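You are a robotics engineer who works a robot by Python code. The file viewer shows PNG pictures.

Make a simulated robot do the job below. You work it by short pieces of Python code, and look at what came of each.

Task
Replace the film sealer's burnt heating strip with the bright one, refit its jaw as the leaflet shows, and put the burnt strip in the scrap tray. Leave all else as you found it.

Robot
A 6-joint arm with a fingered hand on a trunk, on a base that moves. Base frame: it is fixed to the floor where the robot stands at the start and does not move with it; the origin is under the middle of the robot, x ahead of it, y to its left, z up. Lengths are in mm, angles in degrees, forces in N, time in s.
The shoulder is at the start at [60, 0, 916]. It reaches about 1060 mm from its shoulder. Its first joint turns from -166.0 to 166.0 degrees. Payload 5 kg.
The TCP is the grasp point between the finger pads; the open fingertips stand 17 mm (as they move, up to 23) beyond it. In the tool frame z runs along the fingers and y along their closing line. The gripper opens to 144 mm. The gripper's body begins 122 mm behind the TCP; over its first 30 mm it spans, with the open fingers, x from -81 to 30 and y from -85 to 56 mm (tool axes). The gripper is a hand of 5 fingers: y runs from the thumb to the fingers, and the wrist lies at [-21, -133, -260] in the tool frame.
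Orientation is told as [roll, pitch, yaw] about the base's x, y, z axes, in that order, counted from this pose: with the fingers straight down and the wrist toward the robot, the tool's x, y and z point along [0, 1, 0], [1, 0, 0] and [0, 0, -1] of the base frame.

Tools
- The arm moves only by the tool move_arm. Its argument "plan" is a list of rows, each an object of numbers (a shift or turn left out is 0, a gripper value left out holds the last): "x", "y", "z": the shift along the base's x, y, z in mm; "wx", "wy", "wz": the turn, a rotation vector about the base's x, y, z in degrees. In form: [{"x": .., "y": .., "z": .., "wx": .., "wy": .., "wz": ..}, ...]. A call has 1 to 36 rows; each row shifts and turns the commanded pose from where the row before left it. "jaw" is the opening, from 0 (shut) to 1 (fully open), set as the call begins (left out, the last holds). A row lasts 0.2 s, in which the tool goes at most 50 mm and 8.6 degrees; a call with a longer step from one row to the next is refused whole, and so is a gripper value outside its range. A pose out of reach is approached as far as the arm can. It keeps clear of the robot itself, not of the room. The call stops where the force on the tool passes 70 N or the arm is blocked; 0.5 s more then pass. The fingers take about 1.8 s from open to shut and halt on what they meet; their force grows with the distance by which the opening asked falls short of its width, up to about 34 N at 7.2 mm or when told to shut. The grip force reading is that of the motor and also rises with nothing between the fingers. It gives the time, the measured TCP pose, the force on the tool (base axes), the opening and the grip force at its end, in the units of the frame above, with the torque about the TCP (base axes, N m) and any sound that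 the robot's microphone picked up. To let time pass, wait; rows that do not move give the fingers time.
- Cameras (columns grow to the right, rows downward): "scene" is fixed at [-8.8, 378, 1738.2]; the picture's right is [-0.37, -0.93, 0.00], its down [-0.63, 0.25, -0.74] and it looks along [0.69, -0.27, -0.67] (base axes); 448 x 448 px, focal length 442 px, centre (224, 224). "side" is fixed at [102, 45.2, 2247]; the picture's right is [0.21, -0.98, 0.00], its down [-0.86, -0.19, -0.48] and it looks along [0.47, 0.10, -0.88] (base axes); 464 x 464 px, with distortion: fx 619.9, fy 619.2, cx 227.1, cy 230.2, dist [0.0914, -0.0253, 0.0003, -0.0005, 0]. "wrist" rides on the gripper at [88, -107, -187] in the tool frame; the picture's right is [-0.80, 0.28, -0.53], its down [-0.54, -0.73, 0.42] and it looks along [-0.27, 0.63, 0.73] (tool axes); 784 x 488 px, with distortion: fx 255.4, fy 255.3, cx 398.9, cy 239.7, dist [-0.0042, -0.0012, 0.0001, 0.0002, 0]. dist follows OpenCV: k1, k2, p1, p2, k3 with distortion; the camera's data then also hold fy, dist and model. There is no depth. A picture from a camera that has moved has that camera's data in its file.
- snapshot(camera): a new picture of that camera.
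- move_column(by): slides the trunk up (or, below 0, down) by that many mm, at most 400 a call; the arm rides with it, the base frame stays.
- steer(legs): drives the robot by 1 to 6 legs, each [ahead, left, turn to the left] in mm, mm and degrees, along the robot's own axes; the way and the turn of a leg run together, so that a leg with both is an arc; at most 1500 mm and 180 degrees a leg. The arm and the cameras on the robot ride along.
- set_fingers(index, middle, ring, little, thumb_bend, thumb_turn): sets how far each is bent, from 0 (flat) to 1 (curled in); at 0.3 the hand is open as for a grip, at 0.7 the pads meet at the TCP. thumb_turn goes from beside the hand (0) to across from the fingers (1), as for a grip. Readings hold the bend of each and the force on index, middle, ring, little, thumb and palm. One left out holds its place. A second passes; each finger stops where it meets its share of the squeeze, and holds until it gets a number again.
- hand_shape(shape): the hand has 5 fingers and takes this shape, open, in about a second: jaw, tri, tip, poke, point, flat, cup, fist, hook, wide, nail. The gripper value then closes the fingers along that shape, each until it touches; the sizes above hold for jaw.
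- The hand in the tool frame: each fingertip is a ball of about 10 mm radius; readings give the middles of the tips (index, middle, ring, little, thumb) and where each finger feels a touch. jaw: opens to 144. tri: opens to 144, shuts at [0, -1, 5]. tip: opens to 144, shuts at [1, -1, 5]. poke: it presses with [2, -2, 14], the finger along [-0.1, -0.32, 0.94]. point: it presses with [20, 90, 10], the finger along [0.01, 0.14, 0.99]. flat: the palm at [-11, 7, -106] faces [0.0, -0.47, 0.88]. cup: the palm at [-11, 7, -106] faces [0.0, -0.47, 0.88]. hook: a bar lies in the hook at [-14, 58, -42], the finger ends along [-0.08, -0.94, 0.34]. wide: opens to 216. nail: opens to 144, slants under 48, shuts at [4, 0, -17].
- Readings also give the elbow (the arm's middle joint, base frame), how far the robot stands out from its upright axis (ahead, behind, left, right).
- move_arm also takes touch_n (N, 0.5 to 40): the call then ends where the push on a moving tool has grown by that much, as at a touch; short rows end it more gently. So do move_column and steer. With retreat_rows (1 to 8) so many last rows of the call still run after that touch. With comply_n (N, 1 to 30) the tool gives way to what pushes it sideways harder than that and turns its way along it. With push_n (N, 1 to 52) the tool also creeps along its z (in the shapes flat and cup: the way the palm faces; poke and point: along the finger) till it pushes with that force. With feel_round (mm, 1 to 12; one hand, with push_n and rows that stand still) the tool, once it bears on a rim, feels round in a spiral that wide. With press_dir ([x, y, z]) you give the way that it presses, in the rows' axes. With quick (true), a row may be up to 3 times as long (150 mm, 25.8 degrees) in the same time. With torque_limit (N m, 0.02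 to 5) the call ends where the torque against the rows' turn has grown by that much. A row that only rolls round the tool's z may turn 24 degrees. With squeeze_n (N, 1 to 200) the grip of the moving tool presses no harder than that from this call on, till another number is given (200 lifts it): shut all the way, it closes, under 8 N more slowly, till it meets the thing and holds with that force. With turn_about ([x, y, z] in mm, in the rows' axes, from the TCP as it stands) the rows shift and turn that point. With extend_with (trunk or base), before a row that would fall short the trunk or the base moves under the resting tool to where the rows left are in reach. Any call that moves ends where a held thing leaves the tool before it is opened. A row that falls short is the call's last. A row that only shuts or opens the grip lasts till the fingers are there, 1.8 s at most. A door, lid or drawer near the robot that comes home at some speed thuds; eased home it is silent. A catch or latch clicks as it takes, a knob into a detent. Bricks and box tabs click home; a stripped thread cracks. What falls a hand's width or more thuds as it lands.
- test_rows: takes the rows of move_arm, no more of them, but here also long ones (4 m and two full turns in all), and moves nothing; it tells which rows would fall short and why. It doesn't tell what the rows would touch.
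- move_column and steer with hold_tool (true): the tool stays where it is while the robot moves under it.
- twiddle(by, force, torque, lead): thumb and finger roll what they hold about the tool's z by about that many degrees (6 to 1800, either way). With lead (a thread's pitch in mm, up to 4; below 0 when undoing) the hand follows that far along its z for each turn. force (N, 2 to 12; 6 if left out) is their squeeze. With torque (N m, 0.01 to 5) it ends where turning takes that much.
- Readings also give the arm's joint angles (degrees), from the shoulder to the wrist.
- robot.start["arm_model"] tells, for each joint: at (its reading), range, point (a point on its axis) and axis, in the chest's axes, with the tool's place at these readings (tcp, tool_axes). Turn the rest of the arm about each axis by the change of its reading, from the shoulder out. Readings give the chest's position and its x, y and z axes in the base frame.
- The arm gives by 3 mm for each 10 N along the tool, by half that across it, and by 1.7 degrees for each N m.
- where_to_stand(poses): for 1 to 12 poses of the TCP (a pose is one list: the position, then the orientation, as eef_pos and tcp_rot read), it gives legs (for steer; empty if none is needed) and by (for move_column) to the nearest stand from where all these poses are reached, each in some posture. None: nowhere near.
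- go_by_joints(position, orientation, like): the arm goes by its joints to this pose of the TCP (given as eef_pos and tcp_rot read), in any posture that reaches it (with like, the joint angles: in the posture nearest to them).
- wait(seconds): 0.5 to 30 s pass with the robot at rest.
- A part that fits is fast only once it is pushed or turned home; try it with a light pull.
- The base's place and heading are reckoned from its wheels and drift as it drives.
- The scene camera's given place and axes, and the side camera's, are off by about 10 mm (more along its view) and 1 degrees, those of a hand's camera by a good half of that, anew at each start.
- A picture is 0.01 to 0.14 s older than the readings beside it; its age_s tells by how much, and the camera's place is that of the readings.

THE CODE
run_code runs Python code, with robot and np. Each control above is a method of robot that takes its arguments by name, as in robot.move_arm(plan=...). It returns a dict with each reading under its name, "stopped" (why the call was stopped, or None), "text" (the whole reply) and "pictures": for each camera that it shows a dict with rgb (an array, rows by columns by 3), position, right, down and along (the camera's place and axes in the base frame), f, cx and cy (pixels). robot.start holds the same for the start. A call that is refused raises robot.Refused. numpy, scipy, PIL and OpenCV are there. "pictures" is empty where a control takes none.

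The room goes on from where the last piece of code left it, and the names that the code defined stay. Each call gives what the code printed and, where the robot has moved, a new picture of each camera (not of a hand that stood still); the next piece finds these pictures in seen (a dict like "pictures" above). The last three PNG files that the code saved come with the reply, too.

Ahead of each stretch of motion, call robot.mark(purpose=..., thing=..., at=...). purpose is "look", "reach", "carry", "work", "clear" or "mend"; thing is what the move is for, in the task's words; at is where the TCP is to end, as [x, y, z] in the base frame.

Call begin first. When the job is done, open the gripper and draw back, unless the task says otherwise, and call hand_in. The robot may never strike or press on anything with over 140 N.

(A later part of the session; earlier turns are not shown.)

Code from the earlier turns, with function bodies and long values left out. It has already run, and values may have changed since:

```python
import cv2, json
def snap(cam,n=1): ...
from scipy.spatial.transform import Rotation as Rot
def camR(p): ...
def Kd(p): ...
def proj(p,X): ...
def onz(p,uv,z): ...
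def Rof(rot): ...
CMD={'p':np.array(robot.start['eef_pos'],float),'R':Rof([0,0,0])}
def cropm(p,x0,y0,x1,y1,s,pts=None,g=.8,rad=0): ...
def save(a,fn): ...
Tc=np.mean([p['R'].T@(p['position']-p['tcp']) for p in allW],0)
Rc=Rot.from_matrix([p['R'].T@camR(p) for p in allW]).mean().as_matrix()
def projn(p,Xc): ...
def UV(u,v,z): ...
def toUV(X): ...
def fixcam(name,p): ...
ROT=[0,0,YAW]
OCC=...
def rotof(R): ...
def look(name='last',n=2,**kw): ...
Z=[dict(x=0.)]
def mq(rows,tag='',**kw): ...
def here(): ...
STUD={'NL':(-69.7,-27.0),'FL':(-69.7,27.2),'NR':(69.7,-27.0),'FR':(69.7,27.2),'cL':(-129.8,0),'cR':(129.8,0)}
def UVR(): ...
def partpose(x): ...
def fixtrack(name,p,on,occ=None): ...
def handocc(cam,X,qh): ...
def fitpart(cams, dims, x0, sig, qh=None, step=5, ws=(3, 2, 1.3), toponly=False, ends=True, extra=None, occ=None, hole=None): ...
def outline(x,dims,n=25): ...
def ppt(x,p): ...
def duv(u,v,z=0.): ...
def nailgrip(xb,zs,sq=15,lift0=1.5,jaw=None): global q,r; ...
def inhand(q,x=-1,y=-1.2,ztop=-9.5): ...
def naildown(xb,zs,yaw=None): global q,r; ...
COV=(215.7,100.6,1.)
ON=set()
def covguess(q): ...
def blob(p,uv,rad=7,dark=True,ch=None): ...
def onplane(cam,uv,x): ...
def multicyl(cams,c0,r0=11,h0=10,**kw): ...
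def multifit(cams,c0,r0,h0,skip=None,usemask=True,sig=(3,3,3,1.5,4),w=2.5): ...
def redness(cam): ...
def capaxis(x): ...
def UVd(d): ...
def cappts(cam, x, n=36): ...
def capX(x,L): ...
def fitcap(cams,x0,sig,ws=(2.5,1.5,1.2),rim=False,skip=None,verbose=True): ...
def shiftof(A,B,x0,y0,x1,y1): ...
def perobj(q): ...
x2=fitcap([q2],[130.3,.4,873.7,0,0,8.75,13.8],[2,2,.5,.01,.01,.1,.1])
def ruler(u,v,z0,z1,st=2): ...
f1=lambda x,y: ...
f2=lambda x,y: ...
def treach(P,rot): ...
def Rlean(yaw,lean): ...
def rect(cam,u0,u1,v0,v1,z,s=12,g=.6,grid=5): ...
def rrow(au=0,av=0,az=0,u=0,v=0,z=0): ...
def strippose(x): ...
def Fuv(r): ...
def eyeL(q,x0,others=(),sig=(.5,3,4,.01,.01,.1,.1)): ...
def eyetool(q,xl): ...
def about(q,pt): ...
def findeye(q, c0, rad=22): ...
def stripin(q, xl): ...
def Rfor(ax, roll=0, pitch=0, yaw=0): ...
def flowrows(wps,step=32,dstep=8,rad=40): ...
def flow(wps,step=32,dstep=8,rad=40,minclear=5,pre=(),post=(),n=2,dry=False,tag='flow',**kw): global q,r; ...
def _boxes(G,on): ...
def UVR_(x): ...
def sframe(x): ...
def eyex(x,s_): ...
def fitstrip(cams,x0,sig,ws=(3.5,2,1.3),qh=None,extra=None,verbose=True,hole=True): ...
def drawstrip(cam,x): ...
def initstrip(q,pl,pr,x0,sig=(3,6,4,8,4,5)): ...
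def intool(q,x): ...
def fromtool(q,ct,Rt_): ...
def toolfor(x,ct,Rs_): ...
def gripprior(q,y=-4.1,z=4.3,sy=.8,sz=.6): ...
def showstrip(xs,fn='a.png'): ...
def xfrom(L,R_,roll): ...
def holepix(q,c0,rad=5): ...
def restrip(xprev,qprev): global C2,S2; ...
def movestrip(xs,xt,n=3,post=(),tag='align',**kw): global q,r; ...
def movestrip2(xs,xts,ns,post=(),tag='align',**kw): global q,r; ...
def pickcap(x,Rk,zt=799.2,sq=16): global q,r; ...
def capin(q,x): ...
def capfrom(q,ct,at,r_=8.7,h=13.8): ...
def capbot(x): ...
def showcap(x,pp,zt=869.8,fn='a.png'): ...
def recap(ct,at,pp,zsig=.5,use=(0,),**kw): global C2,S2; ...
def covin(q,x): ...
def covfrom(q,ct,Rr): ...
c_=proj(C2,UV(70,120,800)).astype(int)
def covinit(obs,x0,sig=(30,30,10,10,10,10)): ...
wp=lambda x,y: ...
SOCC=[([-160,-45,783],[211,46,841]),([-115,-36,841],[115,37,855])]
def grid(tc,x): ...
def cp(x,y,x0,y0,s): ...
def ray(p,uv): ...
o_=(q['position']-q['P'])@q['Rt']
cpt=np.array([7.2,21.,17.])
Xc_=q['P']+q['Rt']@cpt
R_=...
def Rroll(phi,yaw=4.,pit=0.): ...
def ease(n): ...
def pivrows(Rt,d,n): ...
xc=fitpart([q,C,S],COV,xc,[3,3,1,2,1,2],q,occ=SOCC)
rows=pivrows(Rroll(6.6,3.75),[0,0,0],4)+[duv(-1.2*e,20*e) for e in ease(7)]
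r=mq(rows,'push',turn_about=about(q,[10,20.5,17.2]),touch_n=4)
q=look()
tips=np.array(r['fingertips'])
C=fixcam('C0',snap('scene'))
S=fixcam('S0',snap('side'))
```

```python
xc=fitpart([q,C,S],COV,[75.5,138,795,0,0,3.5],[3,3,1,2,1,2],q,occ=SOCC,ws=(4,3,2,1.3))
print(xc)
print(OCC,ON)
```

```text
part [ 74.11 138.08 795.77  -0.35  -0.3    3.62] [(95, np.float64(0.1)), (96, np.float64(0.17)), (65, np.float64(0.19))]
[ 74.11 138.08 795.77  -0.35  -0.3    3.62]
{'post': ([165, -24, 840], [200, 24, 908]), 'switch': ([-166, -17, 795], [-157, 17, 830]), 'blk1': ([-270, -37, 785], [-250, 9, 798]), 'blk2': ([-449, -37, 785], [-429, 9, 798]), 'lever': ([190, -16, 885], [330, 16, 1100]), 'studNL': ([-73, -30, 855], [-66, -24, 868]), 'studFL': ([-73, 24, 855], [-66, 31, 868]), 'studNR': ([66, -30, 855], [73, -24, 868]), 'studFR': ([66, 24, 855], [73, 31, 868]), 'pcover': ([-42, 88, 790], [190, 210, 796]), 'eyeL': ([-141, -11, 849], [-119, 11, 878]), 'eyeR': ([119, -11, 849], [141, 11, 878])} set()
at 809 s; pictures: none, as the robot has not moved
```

```python
robot.mark(purpose='reach',thing='cover sheet',at=[float(x) for x in UV(74.1,138.4,799)])
OCC['pcover']=([-42,78,790],[190,200,797])
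here()
Rg=Rroll(.6,3.6)
def seg(P0,R0_,P1,R1,fr):
    w_=Rot.from_matrix(R1@R0_.T).as_rotvec(degrees=True);d=P1-P0
    return [dict(zip(('x','y','z','wx','wy','wz'),map(float,np.r_[d*e,w_*e]))) for e in fr]
P1=UV(73.3,151,820);R1=Rroll(5,3.7);P2=UV(74.1,139,817);P3=UV(74.1,138.4,803)
rows=seg(CMD['p'],CMD['R'],P1,R1,[.3,.38,.32])+seg(P1,R1,P2,Rg,[.28,.26,.22,.15,.09])+seg(P2,Rg,P3,Rg,[.25,.35,.28,.12])
r=mq(rows,'over',jaw=114/144)
print(r['shape'],r['fingertips'],r['touch'],r['finger forces'])
q=look();tips=np.array(r['fingertips']);print(toUV(q['P']+tips[[0,1,4]]@q['Rt'].T))
C=fixcam('C0',snap('scene'));S=fixcam('S0',snap('side'))
xc=fitpart([q,C,S],COV,xc,[3,3,1,2,1,2],q,occ=SOCC,ws=(4,3,2,1.3))
save(cropm(q,200,180,520,488,3),'a.png')
```

```text
over t 812.0 uv [ 73.71 138.96 803.6 ] [0.1, -0.5, 32.8] F [1.8 1.7 1. ] M [-0.06, 0.07, -0.01] open 123.4 None []
tri [[11.5, 67.1, 6.5], [-12.0, 66.6, 6.1], [-34.7, -10.3, -79.2], [-51.5, -11.8, -88.3], [-0.7, -81.4, 3.2]] [None, None, None, None, [5.2, -92.5, 10.1]] [0.0, 0.1, 0.0, 0.0, 2.6, 0.1]
  track uv [ 73.51 139.32 802.81] rot [ 0.07 -0.41 32.91] vs read [ 0.21  0.35 -0.79] n 90 mad 0.19 out 0.0
[[ 57.74 205.59 796.8 ]
 [ 81.23 206.59 797.17]
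 [ 79.39  58.15 799.04]]
  part [ 73.7  137.88 795.89  -0.61   0.02   3.67] [(82, np.float64(0.07)), (101, np.float64(0.13)), (71, np.float64(0.26))]
at 813 s; pictures: scene, wrist, side, a.png
```

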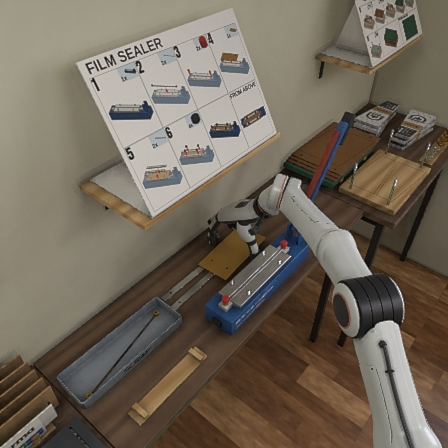

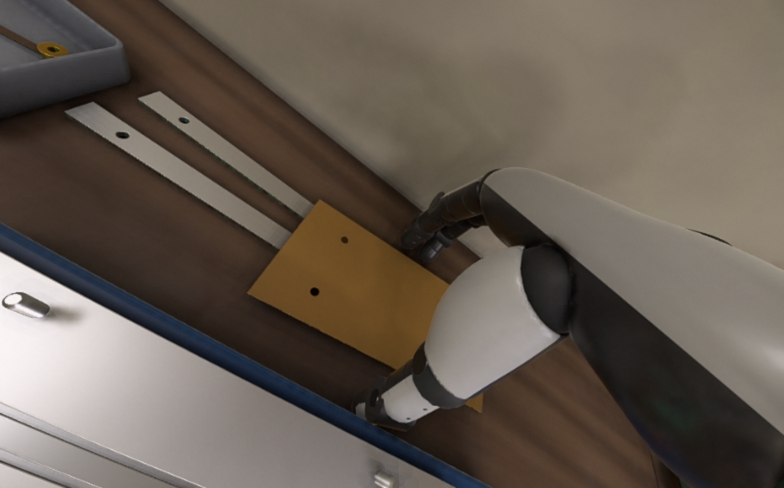

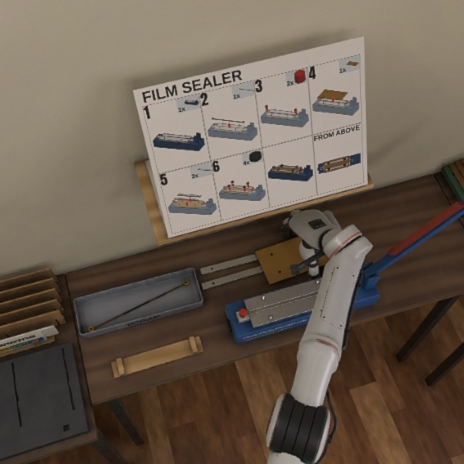

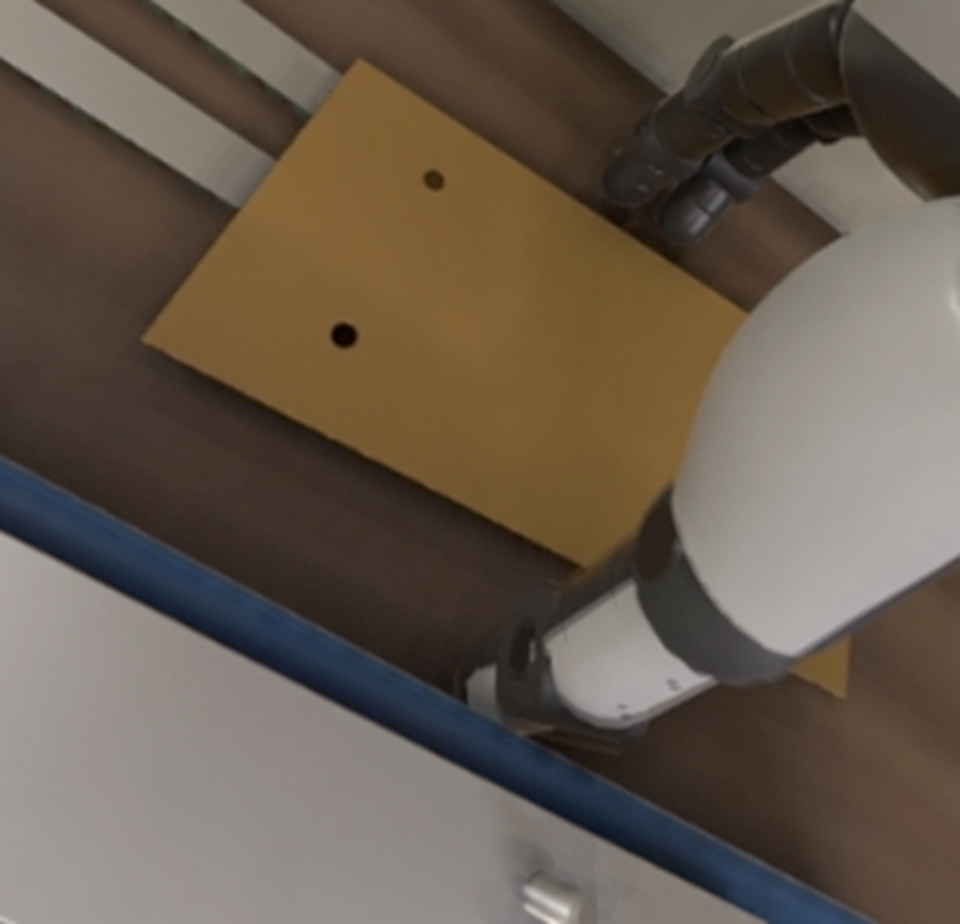

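```python
q=look();print(toUV(q['P']))
rows=[duv(.1*e,-1.0*e,-3.7*e) for e in (.35,.35,.2,.1)]+[Z]
r=mq(rows,'down',jaw=108/144,touch_n=2.5)
print(r['shape'],r['fingertips'],r['touch'],r['finger forces'])
q=look(n=3);tips=np.array(r['fingertips']);print(toUV(q['P']+tips[[0,1,4]]@q['Rt'].T))
C=fixcam('C0',snap('scene'));S=fixcam('S0',snap('side'))
xc=fitpart([q,C,S],COV,xc,[3,3,1,2,1,2],q,occ=SOCC,ws=(3,2,1.3))
c_,R_=covin(q,xc);print(c_,[(c_+R_@np.array([0,s*50.3,0])).round(1) for s in(-1,1)])
x2=fitpart([q],COV,xc,[3,3,3,3,3,2],q,occ=SOCC,ws=(3,2,1.3))
c_,R_=covin(q,x2);print(c_,[(c_+R_@np.array([0,s*50.3,0])).round(1) for s in(-1,1)])
save(cropm(q,200,180,520,488,3),'a.png')
```

```text
track uv [ 73.61 139.29 802.71] rot [ 0.05 -0.43 32.91] vs read [ 0.24  0.25 -0.89] n 92 mad 0.19 out 0.0
[ 73.61 139.29 802.71]
Traceback (most recent call last):
  File "code185", line 3, in <module>
    r=mq(rows,'down',jaw=108/144,touch_n=2.5)
  File "code27", line 9, in mq
    r=quiet(mv,rows,**kw);brief(r,tag);return r
  File "code27", line 4, in quiet
    with contextlib.redirect_stdout(io.StringIO()): return f(*a,**k)
                                                           ~^^^^^^^^
  File "code23", line 22, in mv
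    r=robot.move_arm(plan=rows,**kw);show(r,extra);return r
Refused: a row must be an object with the names that the interface gives
at 813 s; pictures: none, as the robot has not moved
```

```python
print(Z if not callable(Z) else 'fn', type(Z))
Z0=dict(z=0.)
rows=[duv(.1*e,-1.0*e,-3.7*e) for e in (.35,.35,.2,.1)]+[Z0]
r=mq(rows,'down',jaw=108/144,touch_n=2.5)
print(r['shape'],r['fingertips'],r['touch'],r['finger forces'])
q=look(n=3);tips=np.array(r['fingertips']);print(toUV(q['P']+tips[[0,1,4]]@q['Rt'].T))
C=fixcam('C0',snap('scene'));S=fixcam('S0',snap('side'))
xc=fitpart([q,C,S],COV,xc,[3,3,1,2,1,2],q,occ=SOCC,ws=(3,2,1.3))
c_,R_=covin(q,xc);print(c_,[(c_+R_@np.array([0,s*50.3,0])).round(1) for s in(-1,1)])
x2=fitpart([q],COV,xc,[3,3,3,3,3,2],q,occ=SOCC,ws=(3,2,1.3))
c_,R_=covin(q,x2);print(c_,[(c_+R_@np.array([0,s*50.3,0])).round(1) for s in(-1,1)])
save(cropm(q,200,180,520,488,3),'a.png')
```

```text
[{'x': 0.0}] <class 'list'>
down t 814.1 uv [ 74.62 137.3  798.7 ] [0.0, -0.5, 32.8] F [ 0.2 -0.2  1. ] M [0.01, 0.01, 0.02] open 108.7 None []
Traceback (most recent call last):
  File "code186", line 5, in <module>
    print(r['shape'],r['fingertips'],r['touch'],r['finger forces'])
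                                     ~^^^^^^^^^
KeyError: 'touch'
at 814 s; pictures: scene, wrist, side
```

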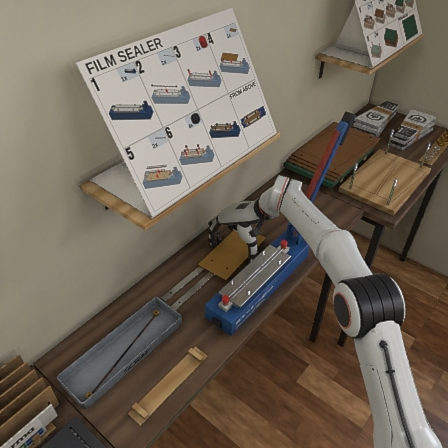

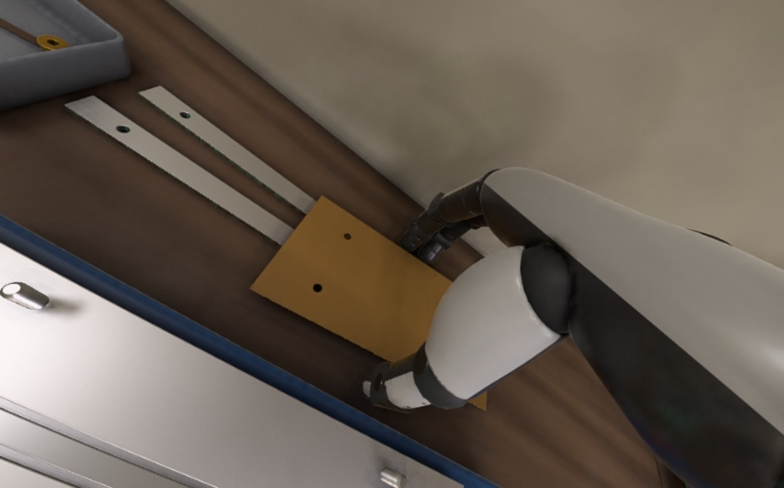

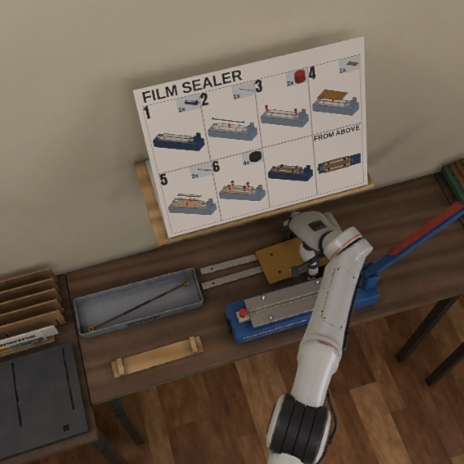

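```python
print(r['shape'],r['fingertips'],r.get('touch'),r['finger forces'])
q=look(n=3);tips=np.array(r['fingertips']);print(toUV(q['P']+tips[[0,1,4]]@q['Rt'].T))
C=fixcam('C0',snap('scene'));S=fixcam('S0',snap('side'))
xc=fitpart([q,C,S],COV,xc,[3,3,1,2,1,2],q,occ=SOCC,ws=(3,2,1.3))
c_,R_=covin(q,xc);print(c_,[(c_+R_@np.array([0,s*50.3,0])).round(1) for s in(-1,1)])
x2=fitpart([q],COV,xc,[3,3,3,3,3,2],q,occ=SOCC,ws=(3,2,1.3))
c_,R_=covin(q,x2);print(c_,[(c_+R_@np.array([0,s*50.3,0])).round(1) for s in(-1,1)])
save(cropm(q,300,190,500,420,4,projn(q,(tips[[0,1,4]]-Tc)@Rc)),'a.png')
```

```text
tri [[12.3, 64.2, 6.0], [-13.0, 64.6, 5.4], [-35.2, -10.8, -77.9], [-51.9, -12.1, -87.9], [-1.1, -65.8, 3.5]] None [0.0, 0.0, 0.1, 0.0, 0.0, 0.0]
  track uv [ 74.33 137.4  798.55] rot [ 0.05 -0.48 32.89] vs read [-0.05  0.3  -0.15] n 92 mad 0.18 out 0.0
[[ 57.97 200.74 793.09]
 [ 83.2  202.74 793.67]
 [ 79.59  71.84 794.49]]
  part [ 74.19 137.94 795.85  -0.32  -0.29   3.56] [(80, np.float64(0.11)), (97, np.float64(0.12)), (65, np.float64(0.22))]
[0.1  0.53 2.7 ] [array([  0.2, -49.8,   2. ]), array([ 0. , 50.8,  3.4])]
  part [ 74.33 137.8  796.26  -0.81   0.16   3.69] [(80, np.float64(0.07))]
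[-0.03  0.37  2.29] [array([ -0.1, -49.9,   1.2]), array([ 0. , 50.7,  3.4])]
at 814 s; pictures: a.png
```

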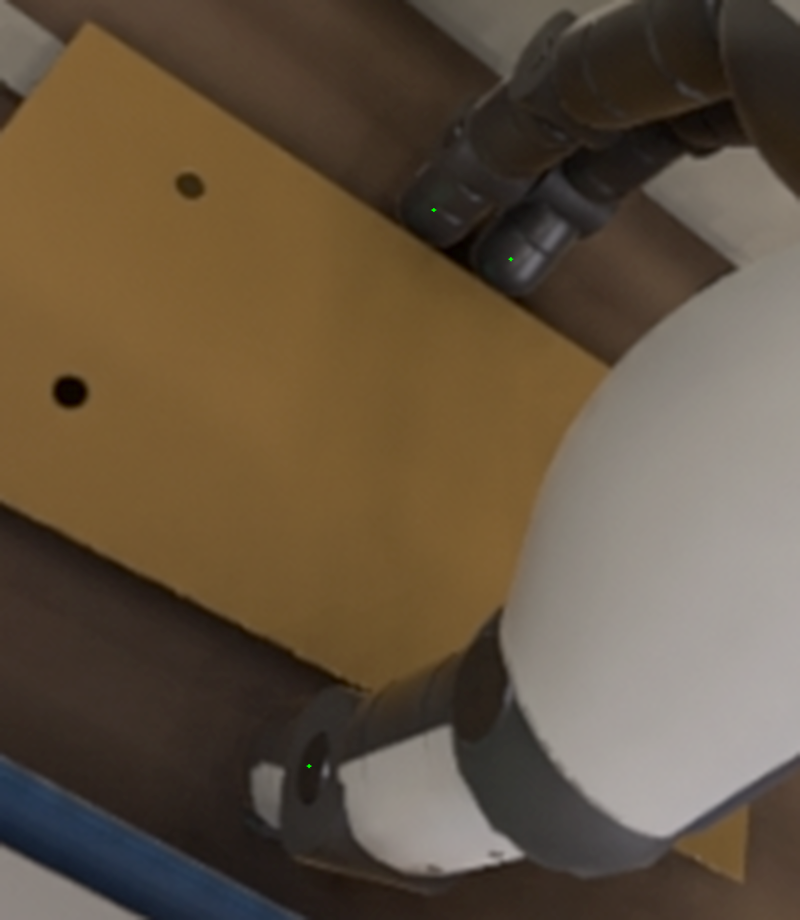

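```python
r=mq([duv(0,.3,1.1),Z0],'trim',jaw=104.5/144,squeeze_n=7)
q=look(n=2);x2=fitpart([q],COV,xc,[3,3,3,3,3,2],q,occ=SOCC,ws=(3,2,1.3))
c_,R_=covin(q,x2);print(c_,[(c_+R_@np.array([0,s*50.3,0])).round(1) for s in(-1,1)],r['fingertips'])
far=(c_+R_@np.array([0,50.3,0]))[2]
if 3.3<far<5.4:
    r=mq([Z0]*7,'grip',jaw=94/144,squeeze_n=7)
    print(r['fingertips'],r.get('touch'),r['finger forces'],r['finger_force'])
    q=look(n=2);x2=fitpart([q],COV,x2,[3,3,3,3,3,2],q,occ=SOCC,ws=(3,2,1.3))
    c_,R_=covin(q,x2);print(c_,[(c_+R_@np.array([0,s*50.3,0])).round(1) for s in(-1,1)])
tips=np.array(r['fingertips'])
save(cropm(q,300,190,500,420,4,projn(q,(tips[[0,1,4]]-Tc)@Rc)),'a.png')
```

```text
trim t 814.8 uv [ 75.78 138.14 800.4 ] [0.1, -0.5, 32.8] F [ 0.7  0.  -1. ] M [0.01, 0.01, -0.02] open 105.1 None []
  track uv [ 75.58 138.28 799.63] rot [ 0.07 -0.42 32.88] vs read [ 0.02  0.24 -0.77] n 92 mad 0.19 out 0.0
  part [ 75.23 138.46 796.31  -0.85   0.12   3.68] [(76, np.float64(0.05))]
[0.33 0.18 3.31] [array([  0.3, -50.1,   2.2]), array([ 0.4, 50.5,  4.4])] [[12.3, 61.7, 6.3], [-11.8, 61.8, 6.7], [-34.9, -9.9, -78.9], [-50.8, -12.0, -88.7], [0.3, -62.9, 5.1]]
grip t 817.1 uv [ 75.87 138.09 800.4 ] [0.0, -0.5, 32.8] F [-0.03 -0.06  0.24] M [0.02, 0.02, -0.02] open 95.2 None []
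[[13.0, 58.2, 5.7], [-12.1, 58.1, 6.4], [-35.3, -6.2, -92.4], [-53.3, -7.9, -99.7], [0.3, -60.2, 3.7]] [[12.9, 49.9, 6.0], [-12.1, 49.4, 4.8], None, None, [-0.3, -50.3, 3.5]] [2.6, 2.8, 0.1, 0.0, 5.4, 0.0] 5.4
  track uv [ 75.56 138.25 799.62] rot [ 0.05 -0.43 32.88] vs read [-0.02  0.34 -0.78] n 93 mad 0.18 out 0.0
  part [ 74.96 137.53 796.47  -0.73   0.19   3.3 ] [(75, np.float64(0.06))]
[ 0.64 -0.7   3.15] [array([  0.9, -51. ,   2.1]), array([ 0.4, 49.6,  4.2])]
at 817 s; pictures: scene, wrist, side, a.png
```

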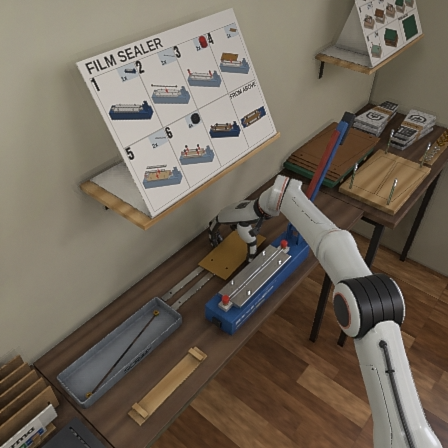

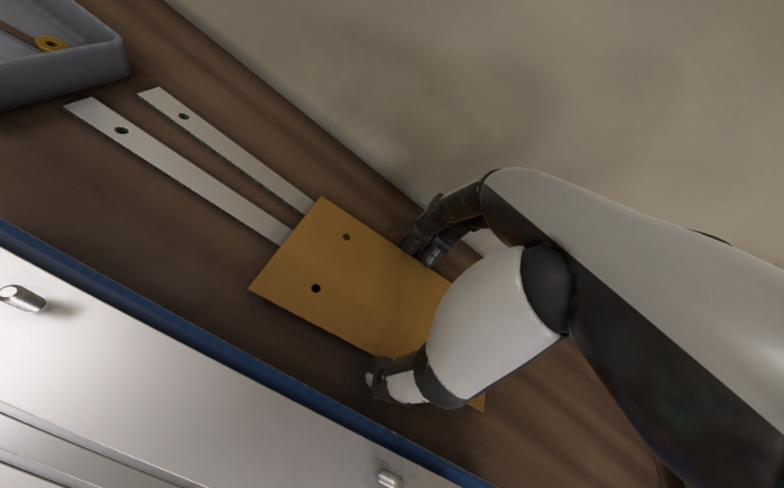

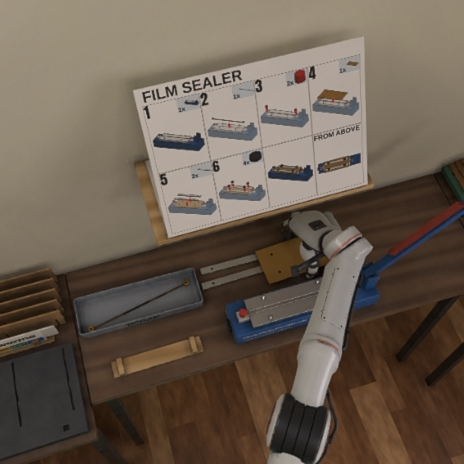

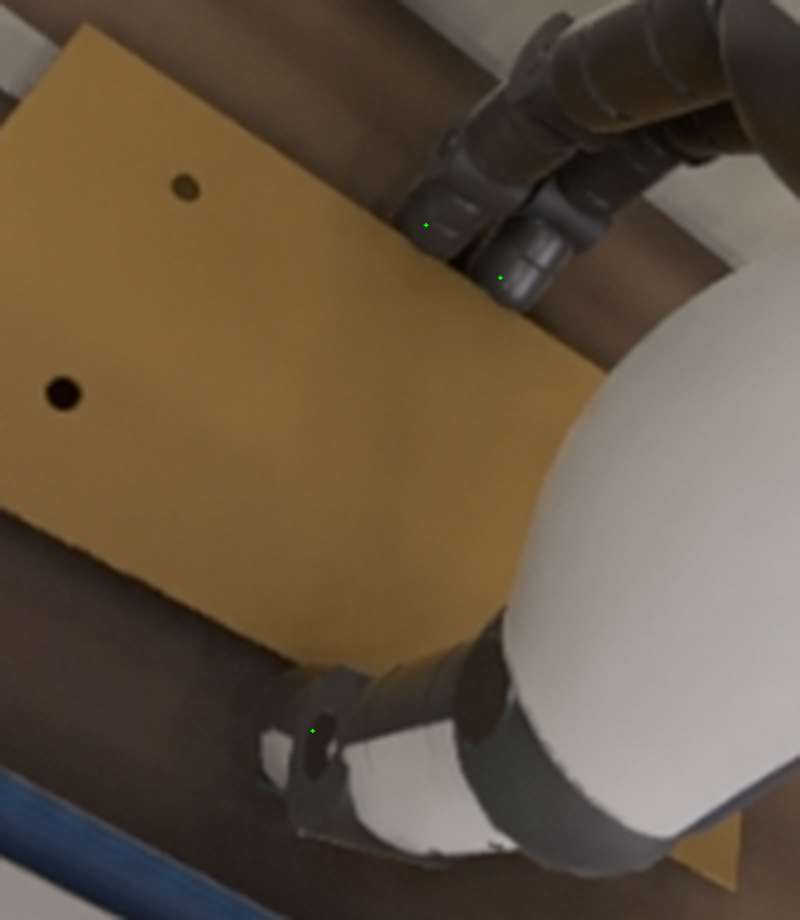

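```python
robot.mark(purpose='carry',thing='cover sheet',at=[float(x) for x in UV(0.3,1.2,858.5)])
r=mq([duv(-4*e,0,30*e) for e in ease(6)],'lift')
print(r['fingertips'],r.get('touch'),r['finger forces'],r['finger_force'])
q=look(n=2)
c0_=q['P']+q['Rt']@c_;x2=np.r_[toUV(c0_),x2[3:]]
x2=fitpart([q],COV,x2,[3,3,3,3,3,2],q,occ=SOCC,ws=(4,3,2,1.3))
c_,R_=covin(q,x2);print(c_,[(c_+R_@np.array([0,s*50.3,0])).round(1) for s in(-1,1)],[(c_+R_@np.array([s*107,0,0])).round(1) for s in(-1,1)])
```

```text
lift t 818.7 uv [ 70.23 137.24 830.6 ] [0.0, -0.6, 32.8] F [ 0.2 -0.4  0.3] M [0.03, 0.04, 0.0] open 97.4 None []
[[12.2, 58.4, 6.0], [-11.9, 58.2, 4.3], [-35.3, -6.2, -92.4], [-53.3, -7.9, -99.7], [0.2, -58.6, 4.5]] [[11.9, 49.5, 6.5], [-11.5, 50.6, 4.5], None, None, [0.7, -49.8, 4.8]] [2.7, 3.9, 0.0, 0.0, 6.6, 0.0] 6.8
  track uv [ 70.54 138.34 829.83] rot [-0.08 -0.64 32.89] vs read [ 1.11  0.26 -0.77] n 109 mad 0.16 out 0.01
  part [ 70.14 137.51 826.66  -0.5   -1.07   3.25] [(76, np.float64(0.07))]
[ 0.46 -0.84  3.16] [array([  0.8, -51.1,   2.2]), array([ 0.1, 49.4,  4.2])] [array([107.4,  -0.1,   5. ]), array([-106.5,   -1.5,    1.3])]
at 819 s; pictures: scene, wrist, side
```

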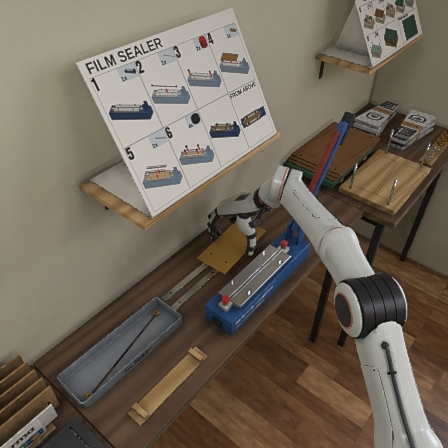

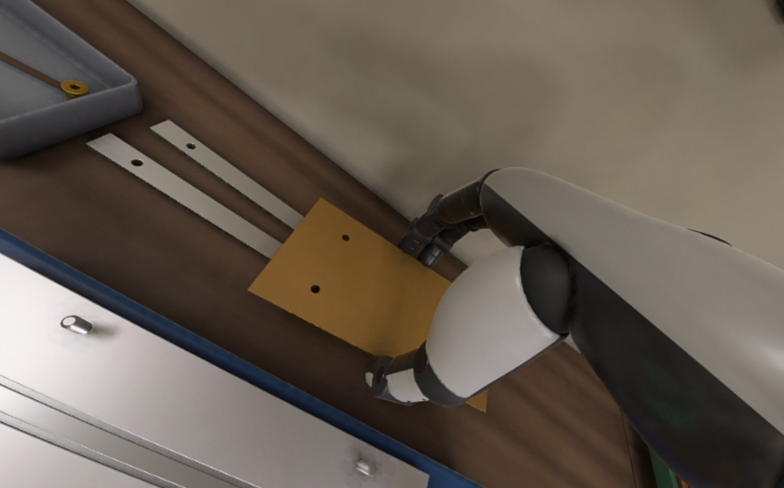

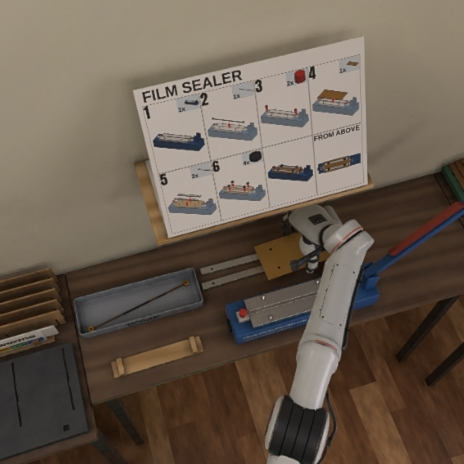

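```python
cc,Rcc=c_.copy(),R_.copy()
Rh=Rroll(.45,.5,.8)
wps=[(UV(58,132,878),Rroll(.5,3,.3)),(UV(36,108,903),Rroll(.5,2,.6)),(UV(2,8,903),Rh),(UV(.6,1.25,882),Rh)]
flow(wps,step=24,dry=True)
r=flow(wps,step=24,rad=30,minclear=0)
print(r['fingertips'],r.get('touch'),r['finger forces'],r['finger_force'])
x2=covfrom(q,cc,Rcc);x2=fitpart([q],COV,x2,[3,3,3,3,3,2],q,ws=(4,3,2,1.3))
c_,R_=covin(q,x2);print(c_,[(c_+R_@np.array([0,s*50.3,0])).round(1) for s in(-1,1)],[(c_+R_@np.array([s*107,0,0])).round(1) for s in(-1,1)])
```

```text
rows 13 clear {'shelf': 12, 'leaf': 30, 'sealer': 32, 'jaw': 21}
rows 13 clear {'shelf': 12, 'leaf': 30, 'sealer': 32, 'jaw': 21}
flow t 821.7 uv [  0.42   0.52 881.8 ] [0.9, 0.0, 29.5] F [-0.2  2.  -0.2] M [0.02, -0.02, 0.02] open 97.4 None []
  track uv [  0.46   0.15 882.31] rot [ 0.95  0.04 29.75] vs read [-0.3  -0.21  0.51] n 173 mad 0.14 out 0.05
      err uv [-0.14 -1.1   0.31]
[[12.2, 58.4, 6.0], [-11.9, 58.2, 4.3], [-35.3, -6.2, -92.4], [-53.3, -7.9, -99.7], [0.2, -58.6, 4.5]] [[11.0, 49.8, 5.8], [-11.6, 51.2, 4.7], None, None, [-0.1, -49.9, 4.8]] [2.8, 3.8, 0.0, 0.0, 6.5, 0.0] 7.0
  part [ -0.26  -0.27 878.71  -0.2   -0.94  -0.03] [(76, np.float64(0.1))]
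[ 0.66 -0.41  3.62] [array([  1.1, -50.7,   3.5]), array([ 0.2, 49.9,  3.7])] [array([107.6,   0.6,   7.2]), array([-106.3,   -1.4,    0.1])]
at 822 s; pictures: scene, wrist, side
```

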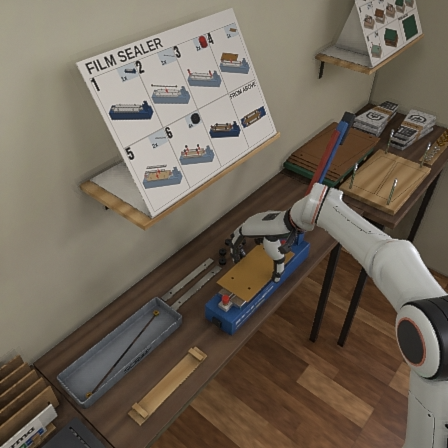

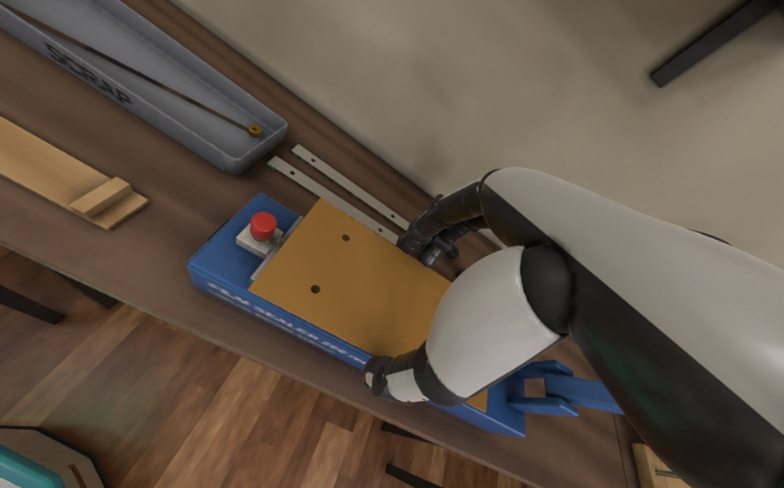

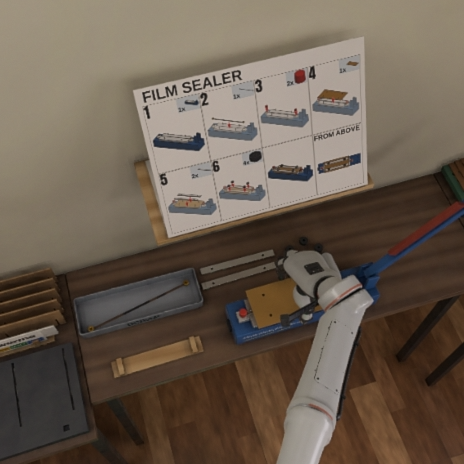

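```python
r=mq([rrow(0,.9*e,.1*e,.5*e,.85*e,-6*e) for e in (.3,.4,.3)],'down',touch_n=2)
q=look(n=3)
print(r.get('touch'),r['finger forces'])
cc,Rcc=c_.copy(),R_.copy()
x2=covfrom(q,cc,Rcc);x2=fitpart([q],COV,x2,[3,3,3,3,3,2],q,ws=(3,2,1.3))
c_,R_=covin(q,x2);print(c_)
pts=proj(q,[UV(*STUD[k],z) for k in('NL','FL') for z in(871,)])
save(cropm(q,295,220,365,305,12,pts),'a.png')
```

```text
down t 822.8 uv [  0.58   2.03 876.2 ] [2.0, -0.2, 29.5] F [-0.1  0.4  0. ] M [0.01, -0.02, -0.04] open 97.4 None []
  track uv [  0.7    1.47 875.85] rot [ 2.04 -0.18 29.78] vs read [-0.43 -0.38 -0.35] n 174 mad 0.13 out 0.03
[[12.2, 50.1, 5.3], [-12.9, 50.2, 5.5], None, None, [0.4, -51.0, 5.1]] [2.8, 3.8, 0.0, 0.0, 6.5, 0.0]
  part [ -0.32   1.47 872.61   2.49  -0.87  -0.29] [(77, np.float64(0.08))]
[0.9  0.   3.28]
at 823 s; pictures: scene, wrist, side, a.png
```

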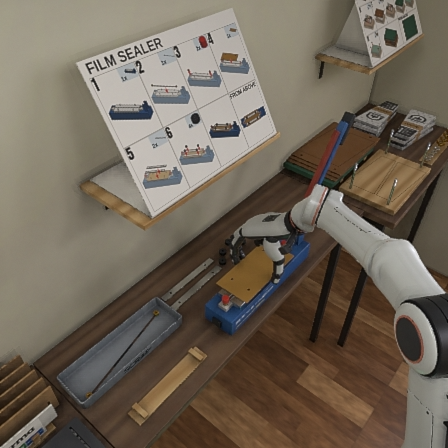

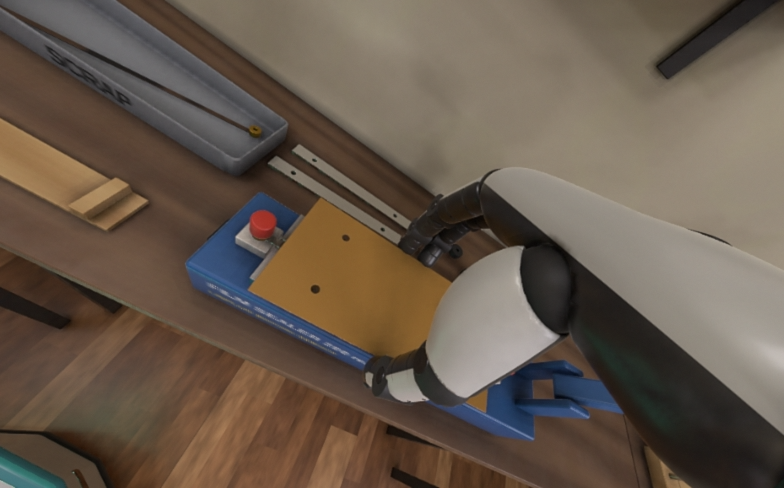

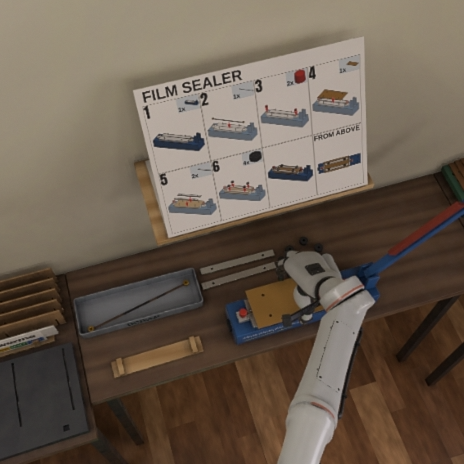

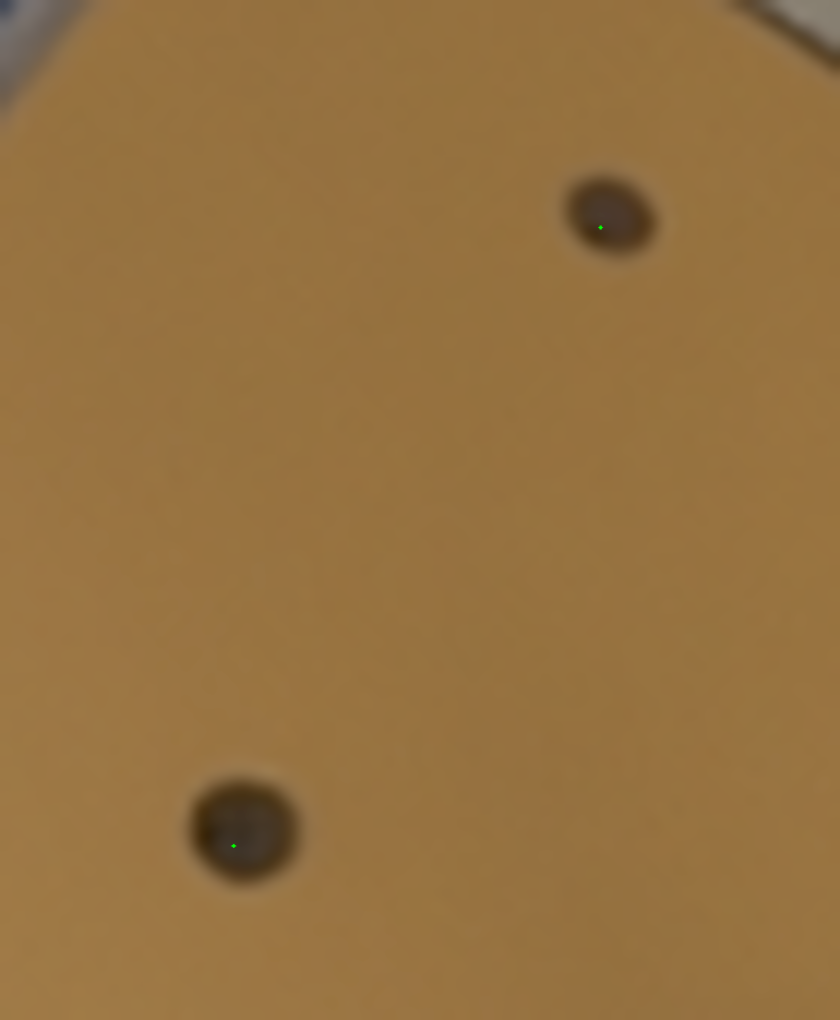

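```python
for px in [cp(244,830,295,220,12),cp(611,215,295,220,12)]: print(toUV(onz(q,px,872.3)))
r=mq([duv(0,-.7,-.5),duv(0,0,-1.5),duv(0,0,-1.5),duv(0,0,-1.5),duv(0,0,-1)],'down',touch_n=1.5)
q=look(n=3)
print(r.get('touch'),r['finger forces'])
x2=covfrom(q,cc,Rcc);x2=fitpart([q],COV,x2,[3,3,3,1,3,2],q,ws=(3,2,1.3))
c_,R_=covin(q,x2);print(c_)
pts=proj(q,[UV(*STUD[k],z) for k in('NL','FL') for z in(871,)])
save(cropm(q,295,220,365,305,12,pts),'a.png')
```

```text
[-69.69 -26.31 872.3 ]
[-69.75  28.04 872.3 ]
down t 824.1 uv [  0.9   -0.67 870.1 ] [2.0, -0.2, 29.5] F [ 0.6  0.4 -0.8] M [0.01, 0.03, -0.05] open 97.4 None []
  track uv [  1.21   0.14 870.32] rot [ 2.05 -0.22 29.76] vs read [0.86 0.13 0.22] n 172 mad 0.14 out 0.05
[[10.9, 50.1, 5.9], [-12.1, 49.5, 5.3], None, None, [-0.9, -49.9, 4.8]] [3.0, 3.6, 0.1, 0.0, 6.3, 0.0]
  part [  0.86  -0.35 866.92  -0.62   1.15   0.3 ] [(77, np.float64(0.06))]
[ 0.24 -0.5   3.41]
at 824 s; pictures: scene, wrist, side, a.png
```

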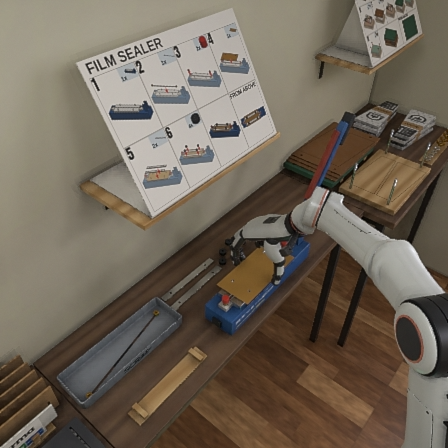

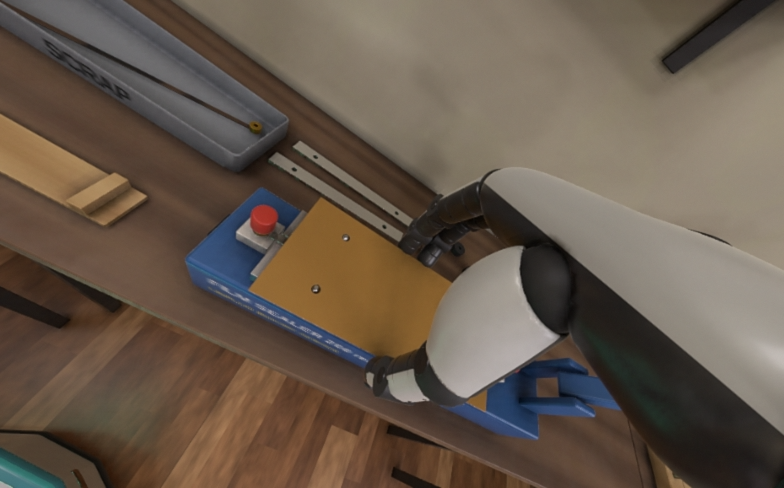

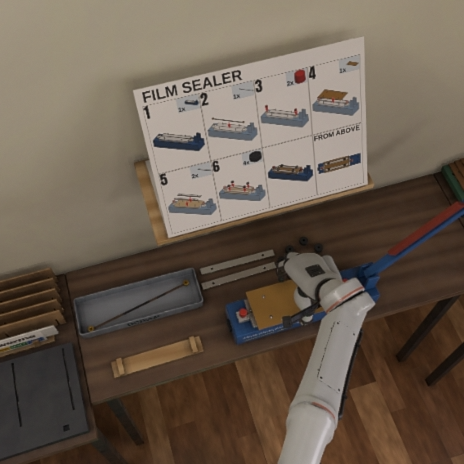

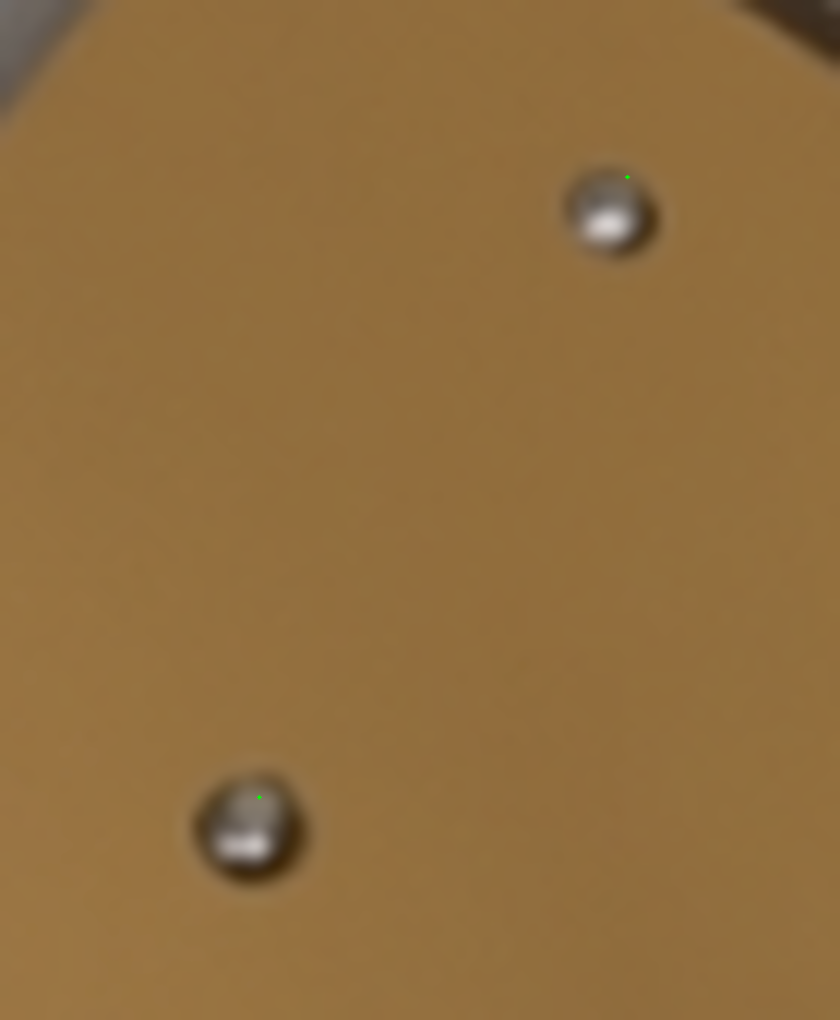

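```python
r=mq([rrow(0,-.4,0,-.3,.3,-1.5),rrow(0,-.4,0,-.3,.2,-2.2),duv(0,0,-2.3),duv(0,0,-2),duv(0,0,-1.5),duv(0,0,-1)],'down',touch_n=1.5)
q=look(n=3)
print(r.get('touch'),r['finger forces'])
x2=covfrom(q,cc,Rcc);x2=fitpart([q],COV,x2,[3,3,3,1,3,2],q,ws=(3,2,1.3))
c_,R_=covin(q,x2);print(c_)
pts=proj(q,[UV(*STUD[k],z) for k in('NL','FL') for z in(871,856)])
save(cropm(q,230,180,400,340,6,pts),'a.png')
```

```text
down t 825.7 uv [  0.21   0.75 858.7 ] [0.9, -0.3, 29.5] F [ 0.1  0.1 -0.3] M [0.01, -0.03, 0.01] open 97.3 None []
  track uv [  0.39   0.62 858.96] rot [ 0.99 -0.4  29.67] vs read [-0.03 -0.22  0.26] n 171 mad 0.12 out 0.05
[[12.3, 50.6, 6.1], [-12.2, 49.5, 5.0], None, None, [-1.3, -50.3, 4.7]] [2.7, 3.7, 0.0, 0.1, 6.5, 0.0]
  part [  0.18   0.2  855.39  -0.49  -0.06   0.45] [(76, np.float64(0.05))]
[ 0.15 -0.44  3.57]
at 826 s; pictures: scene, wrist, side, a.png
```

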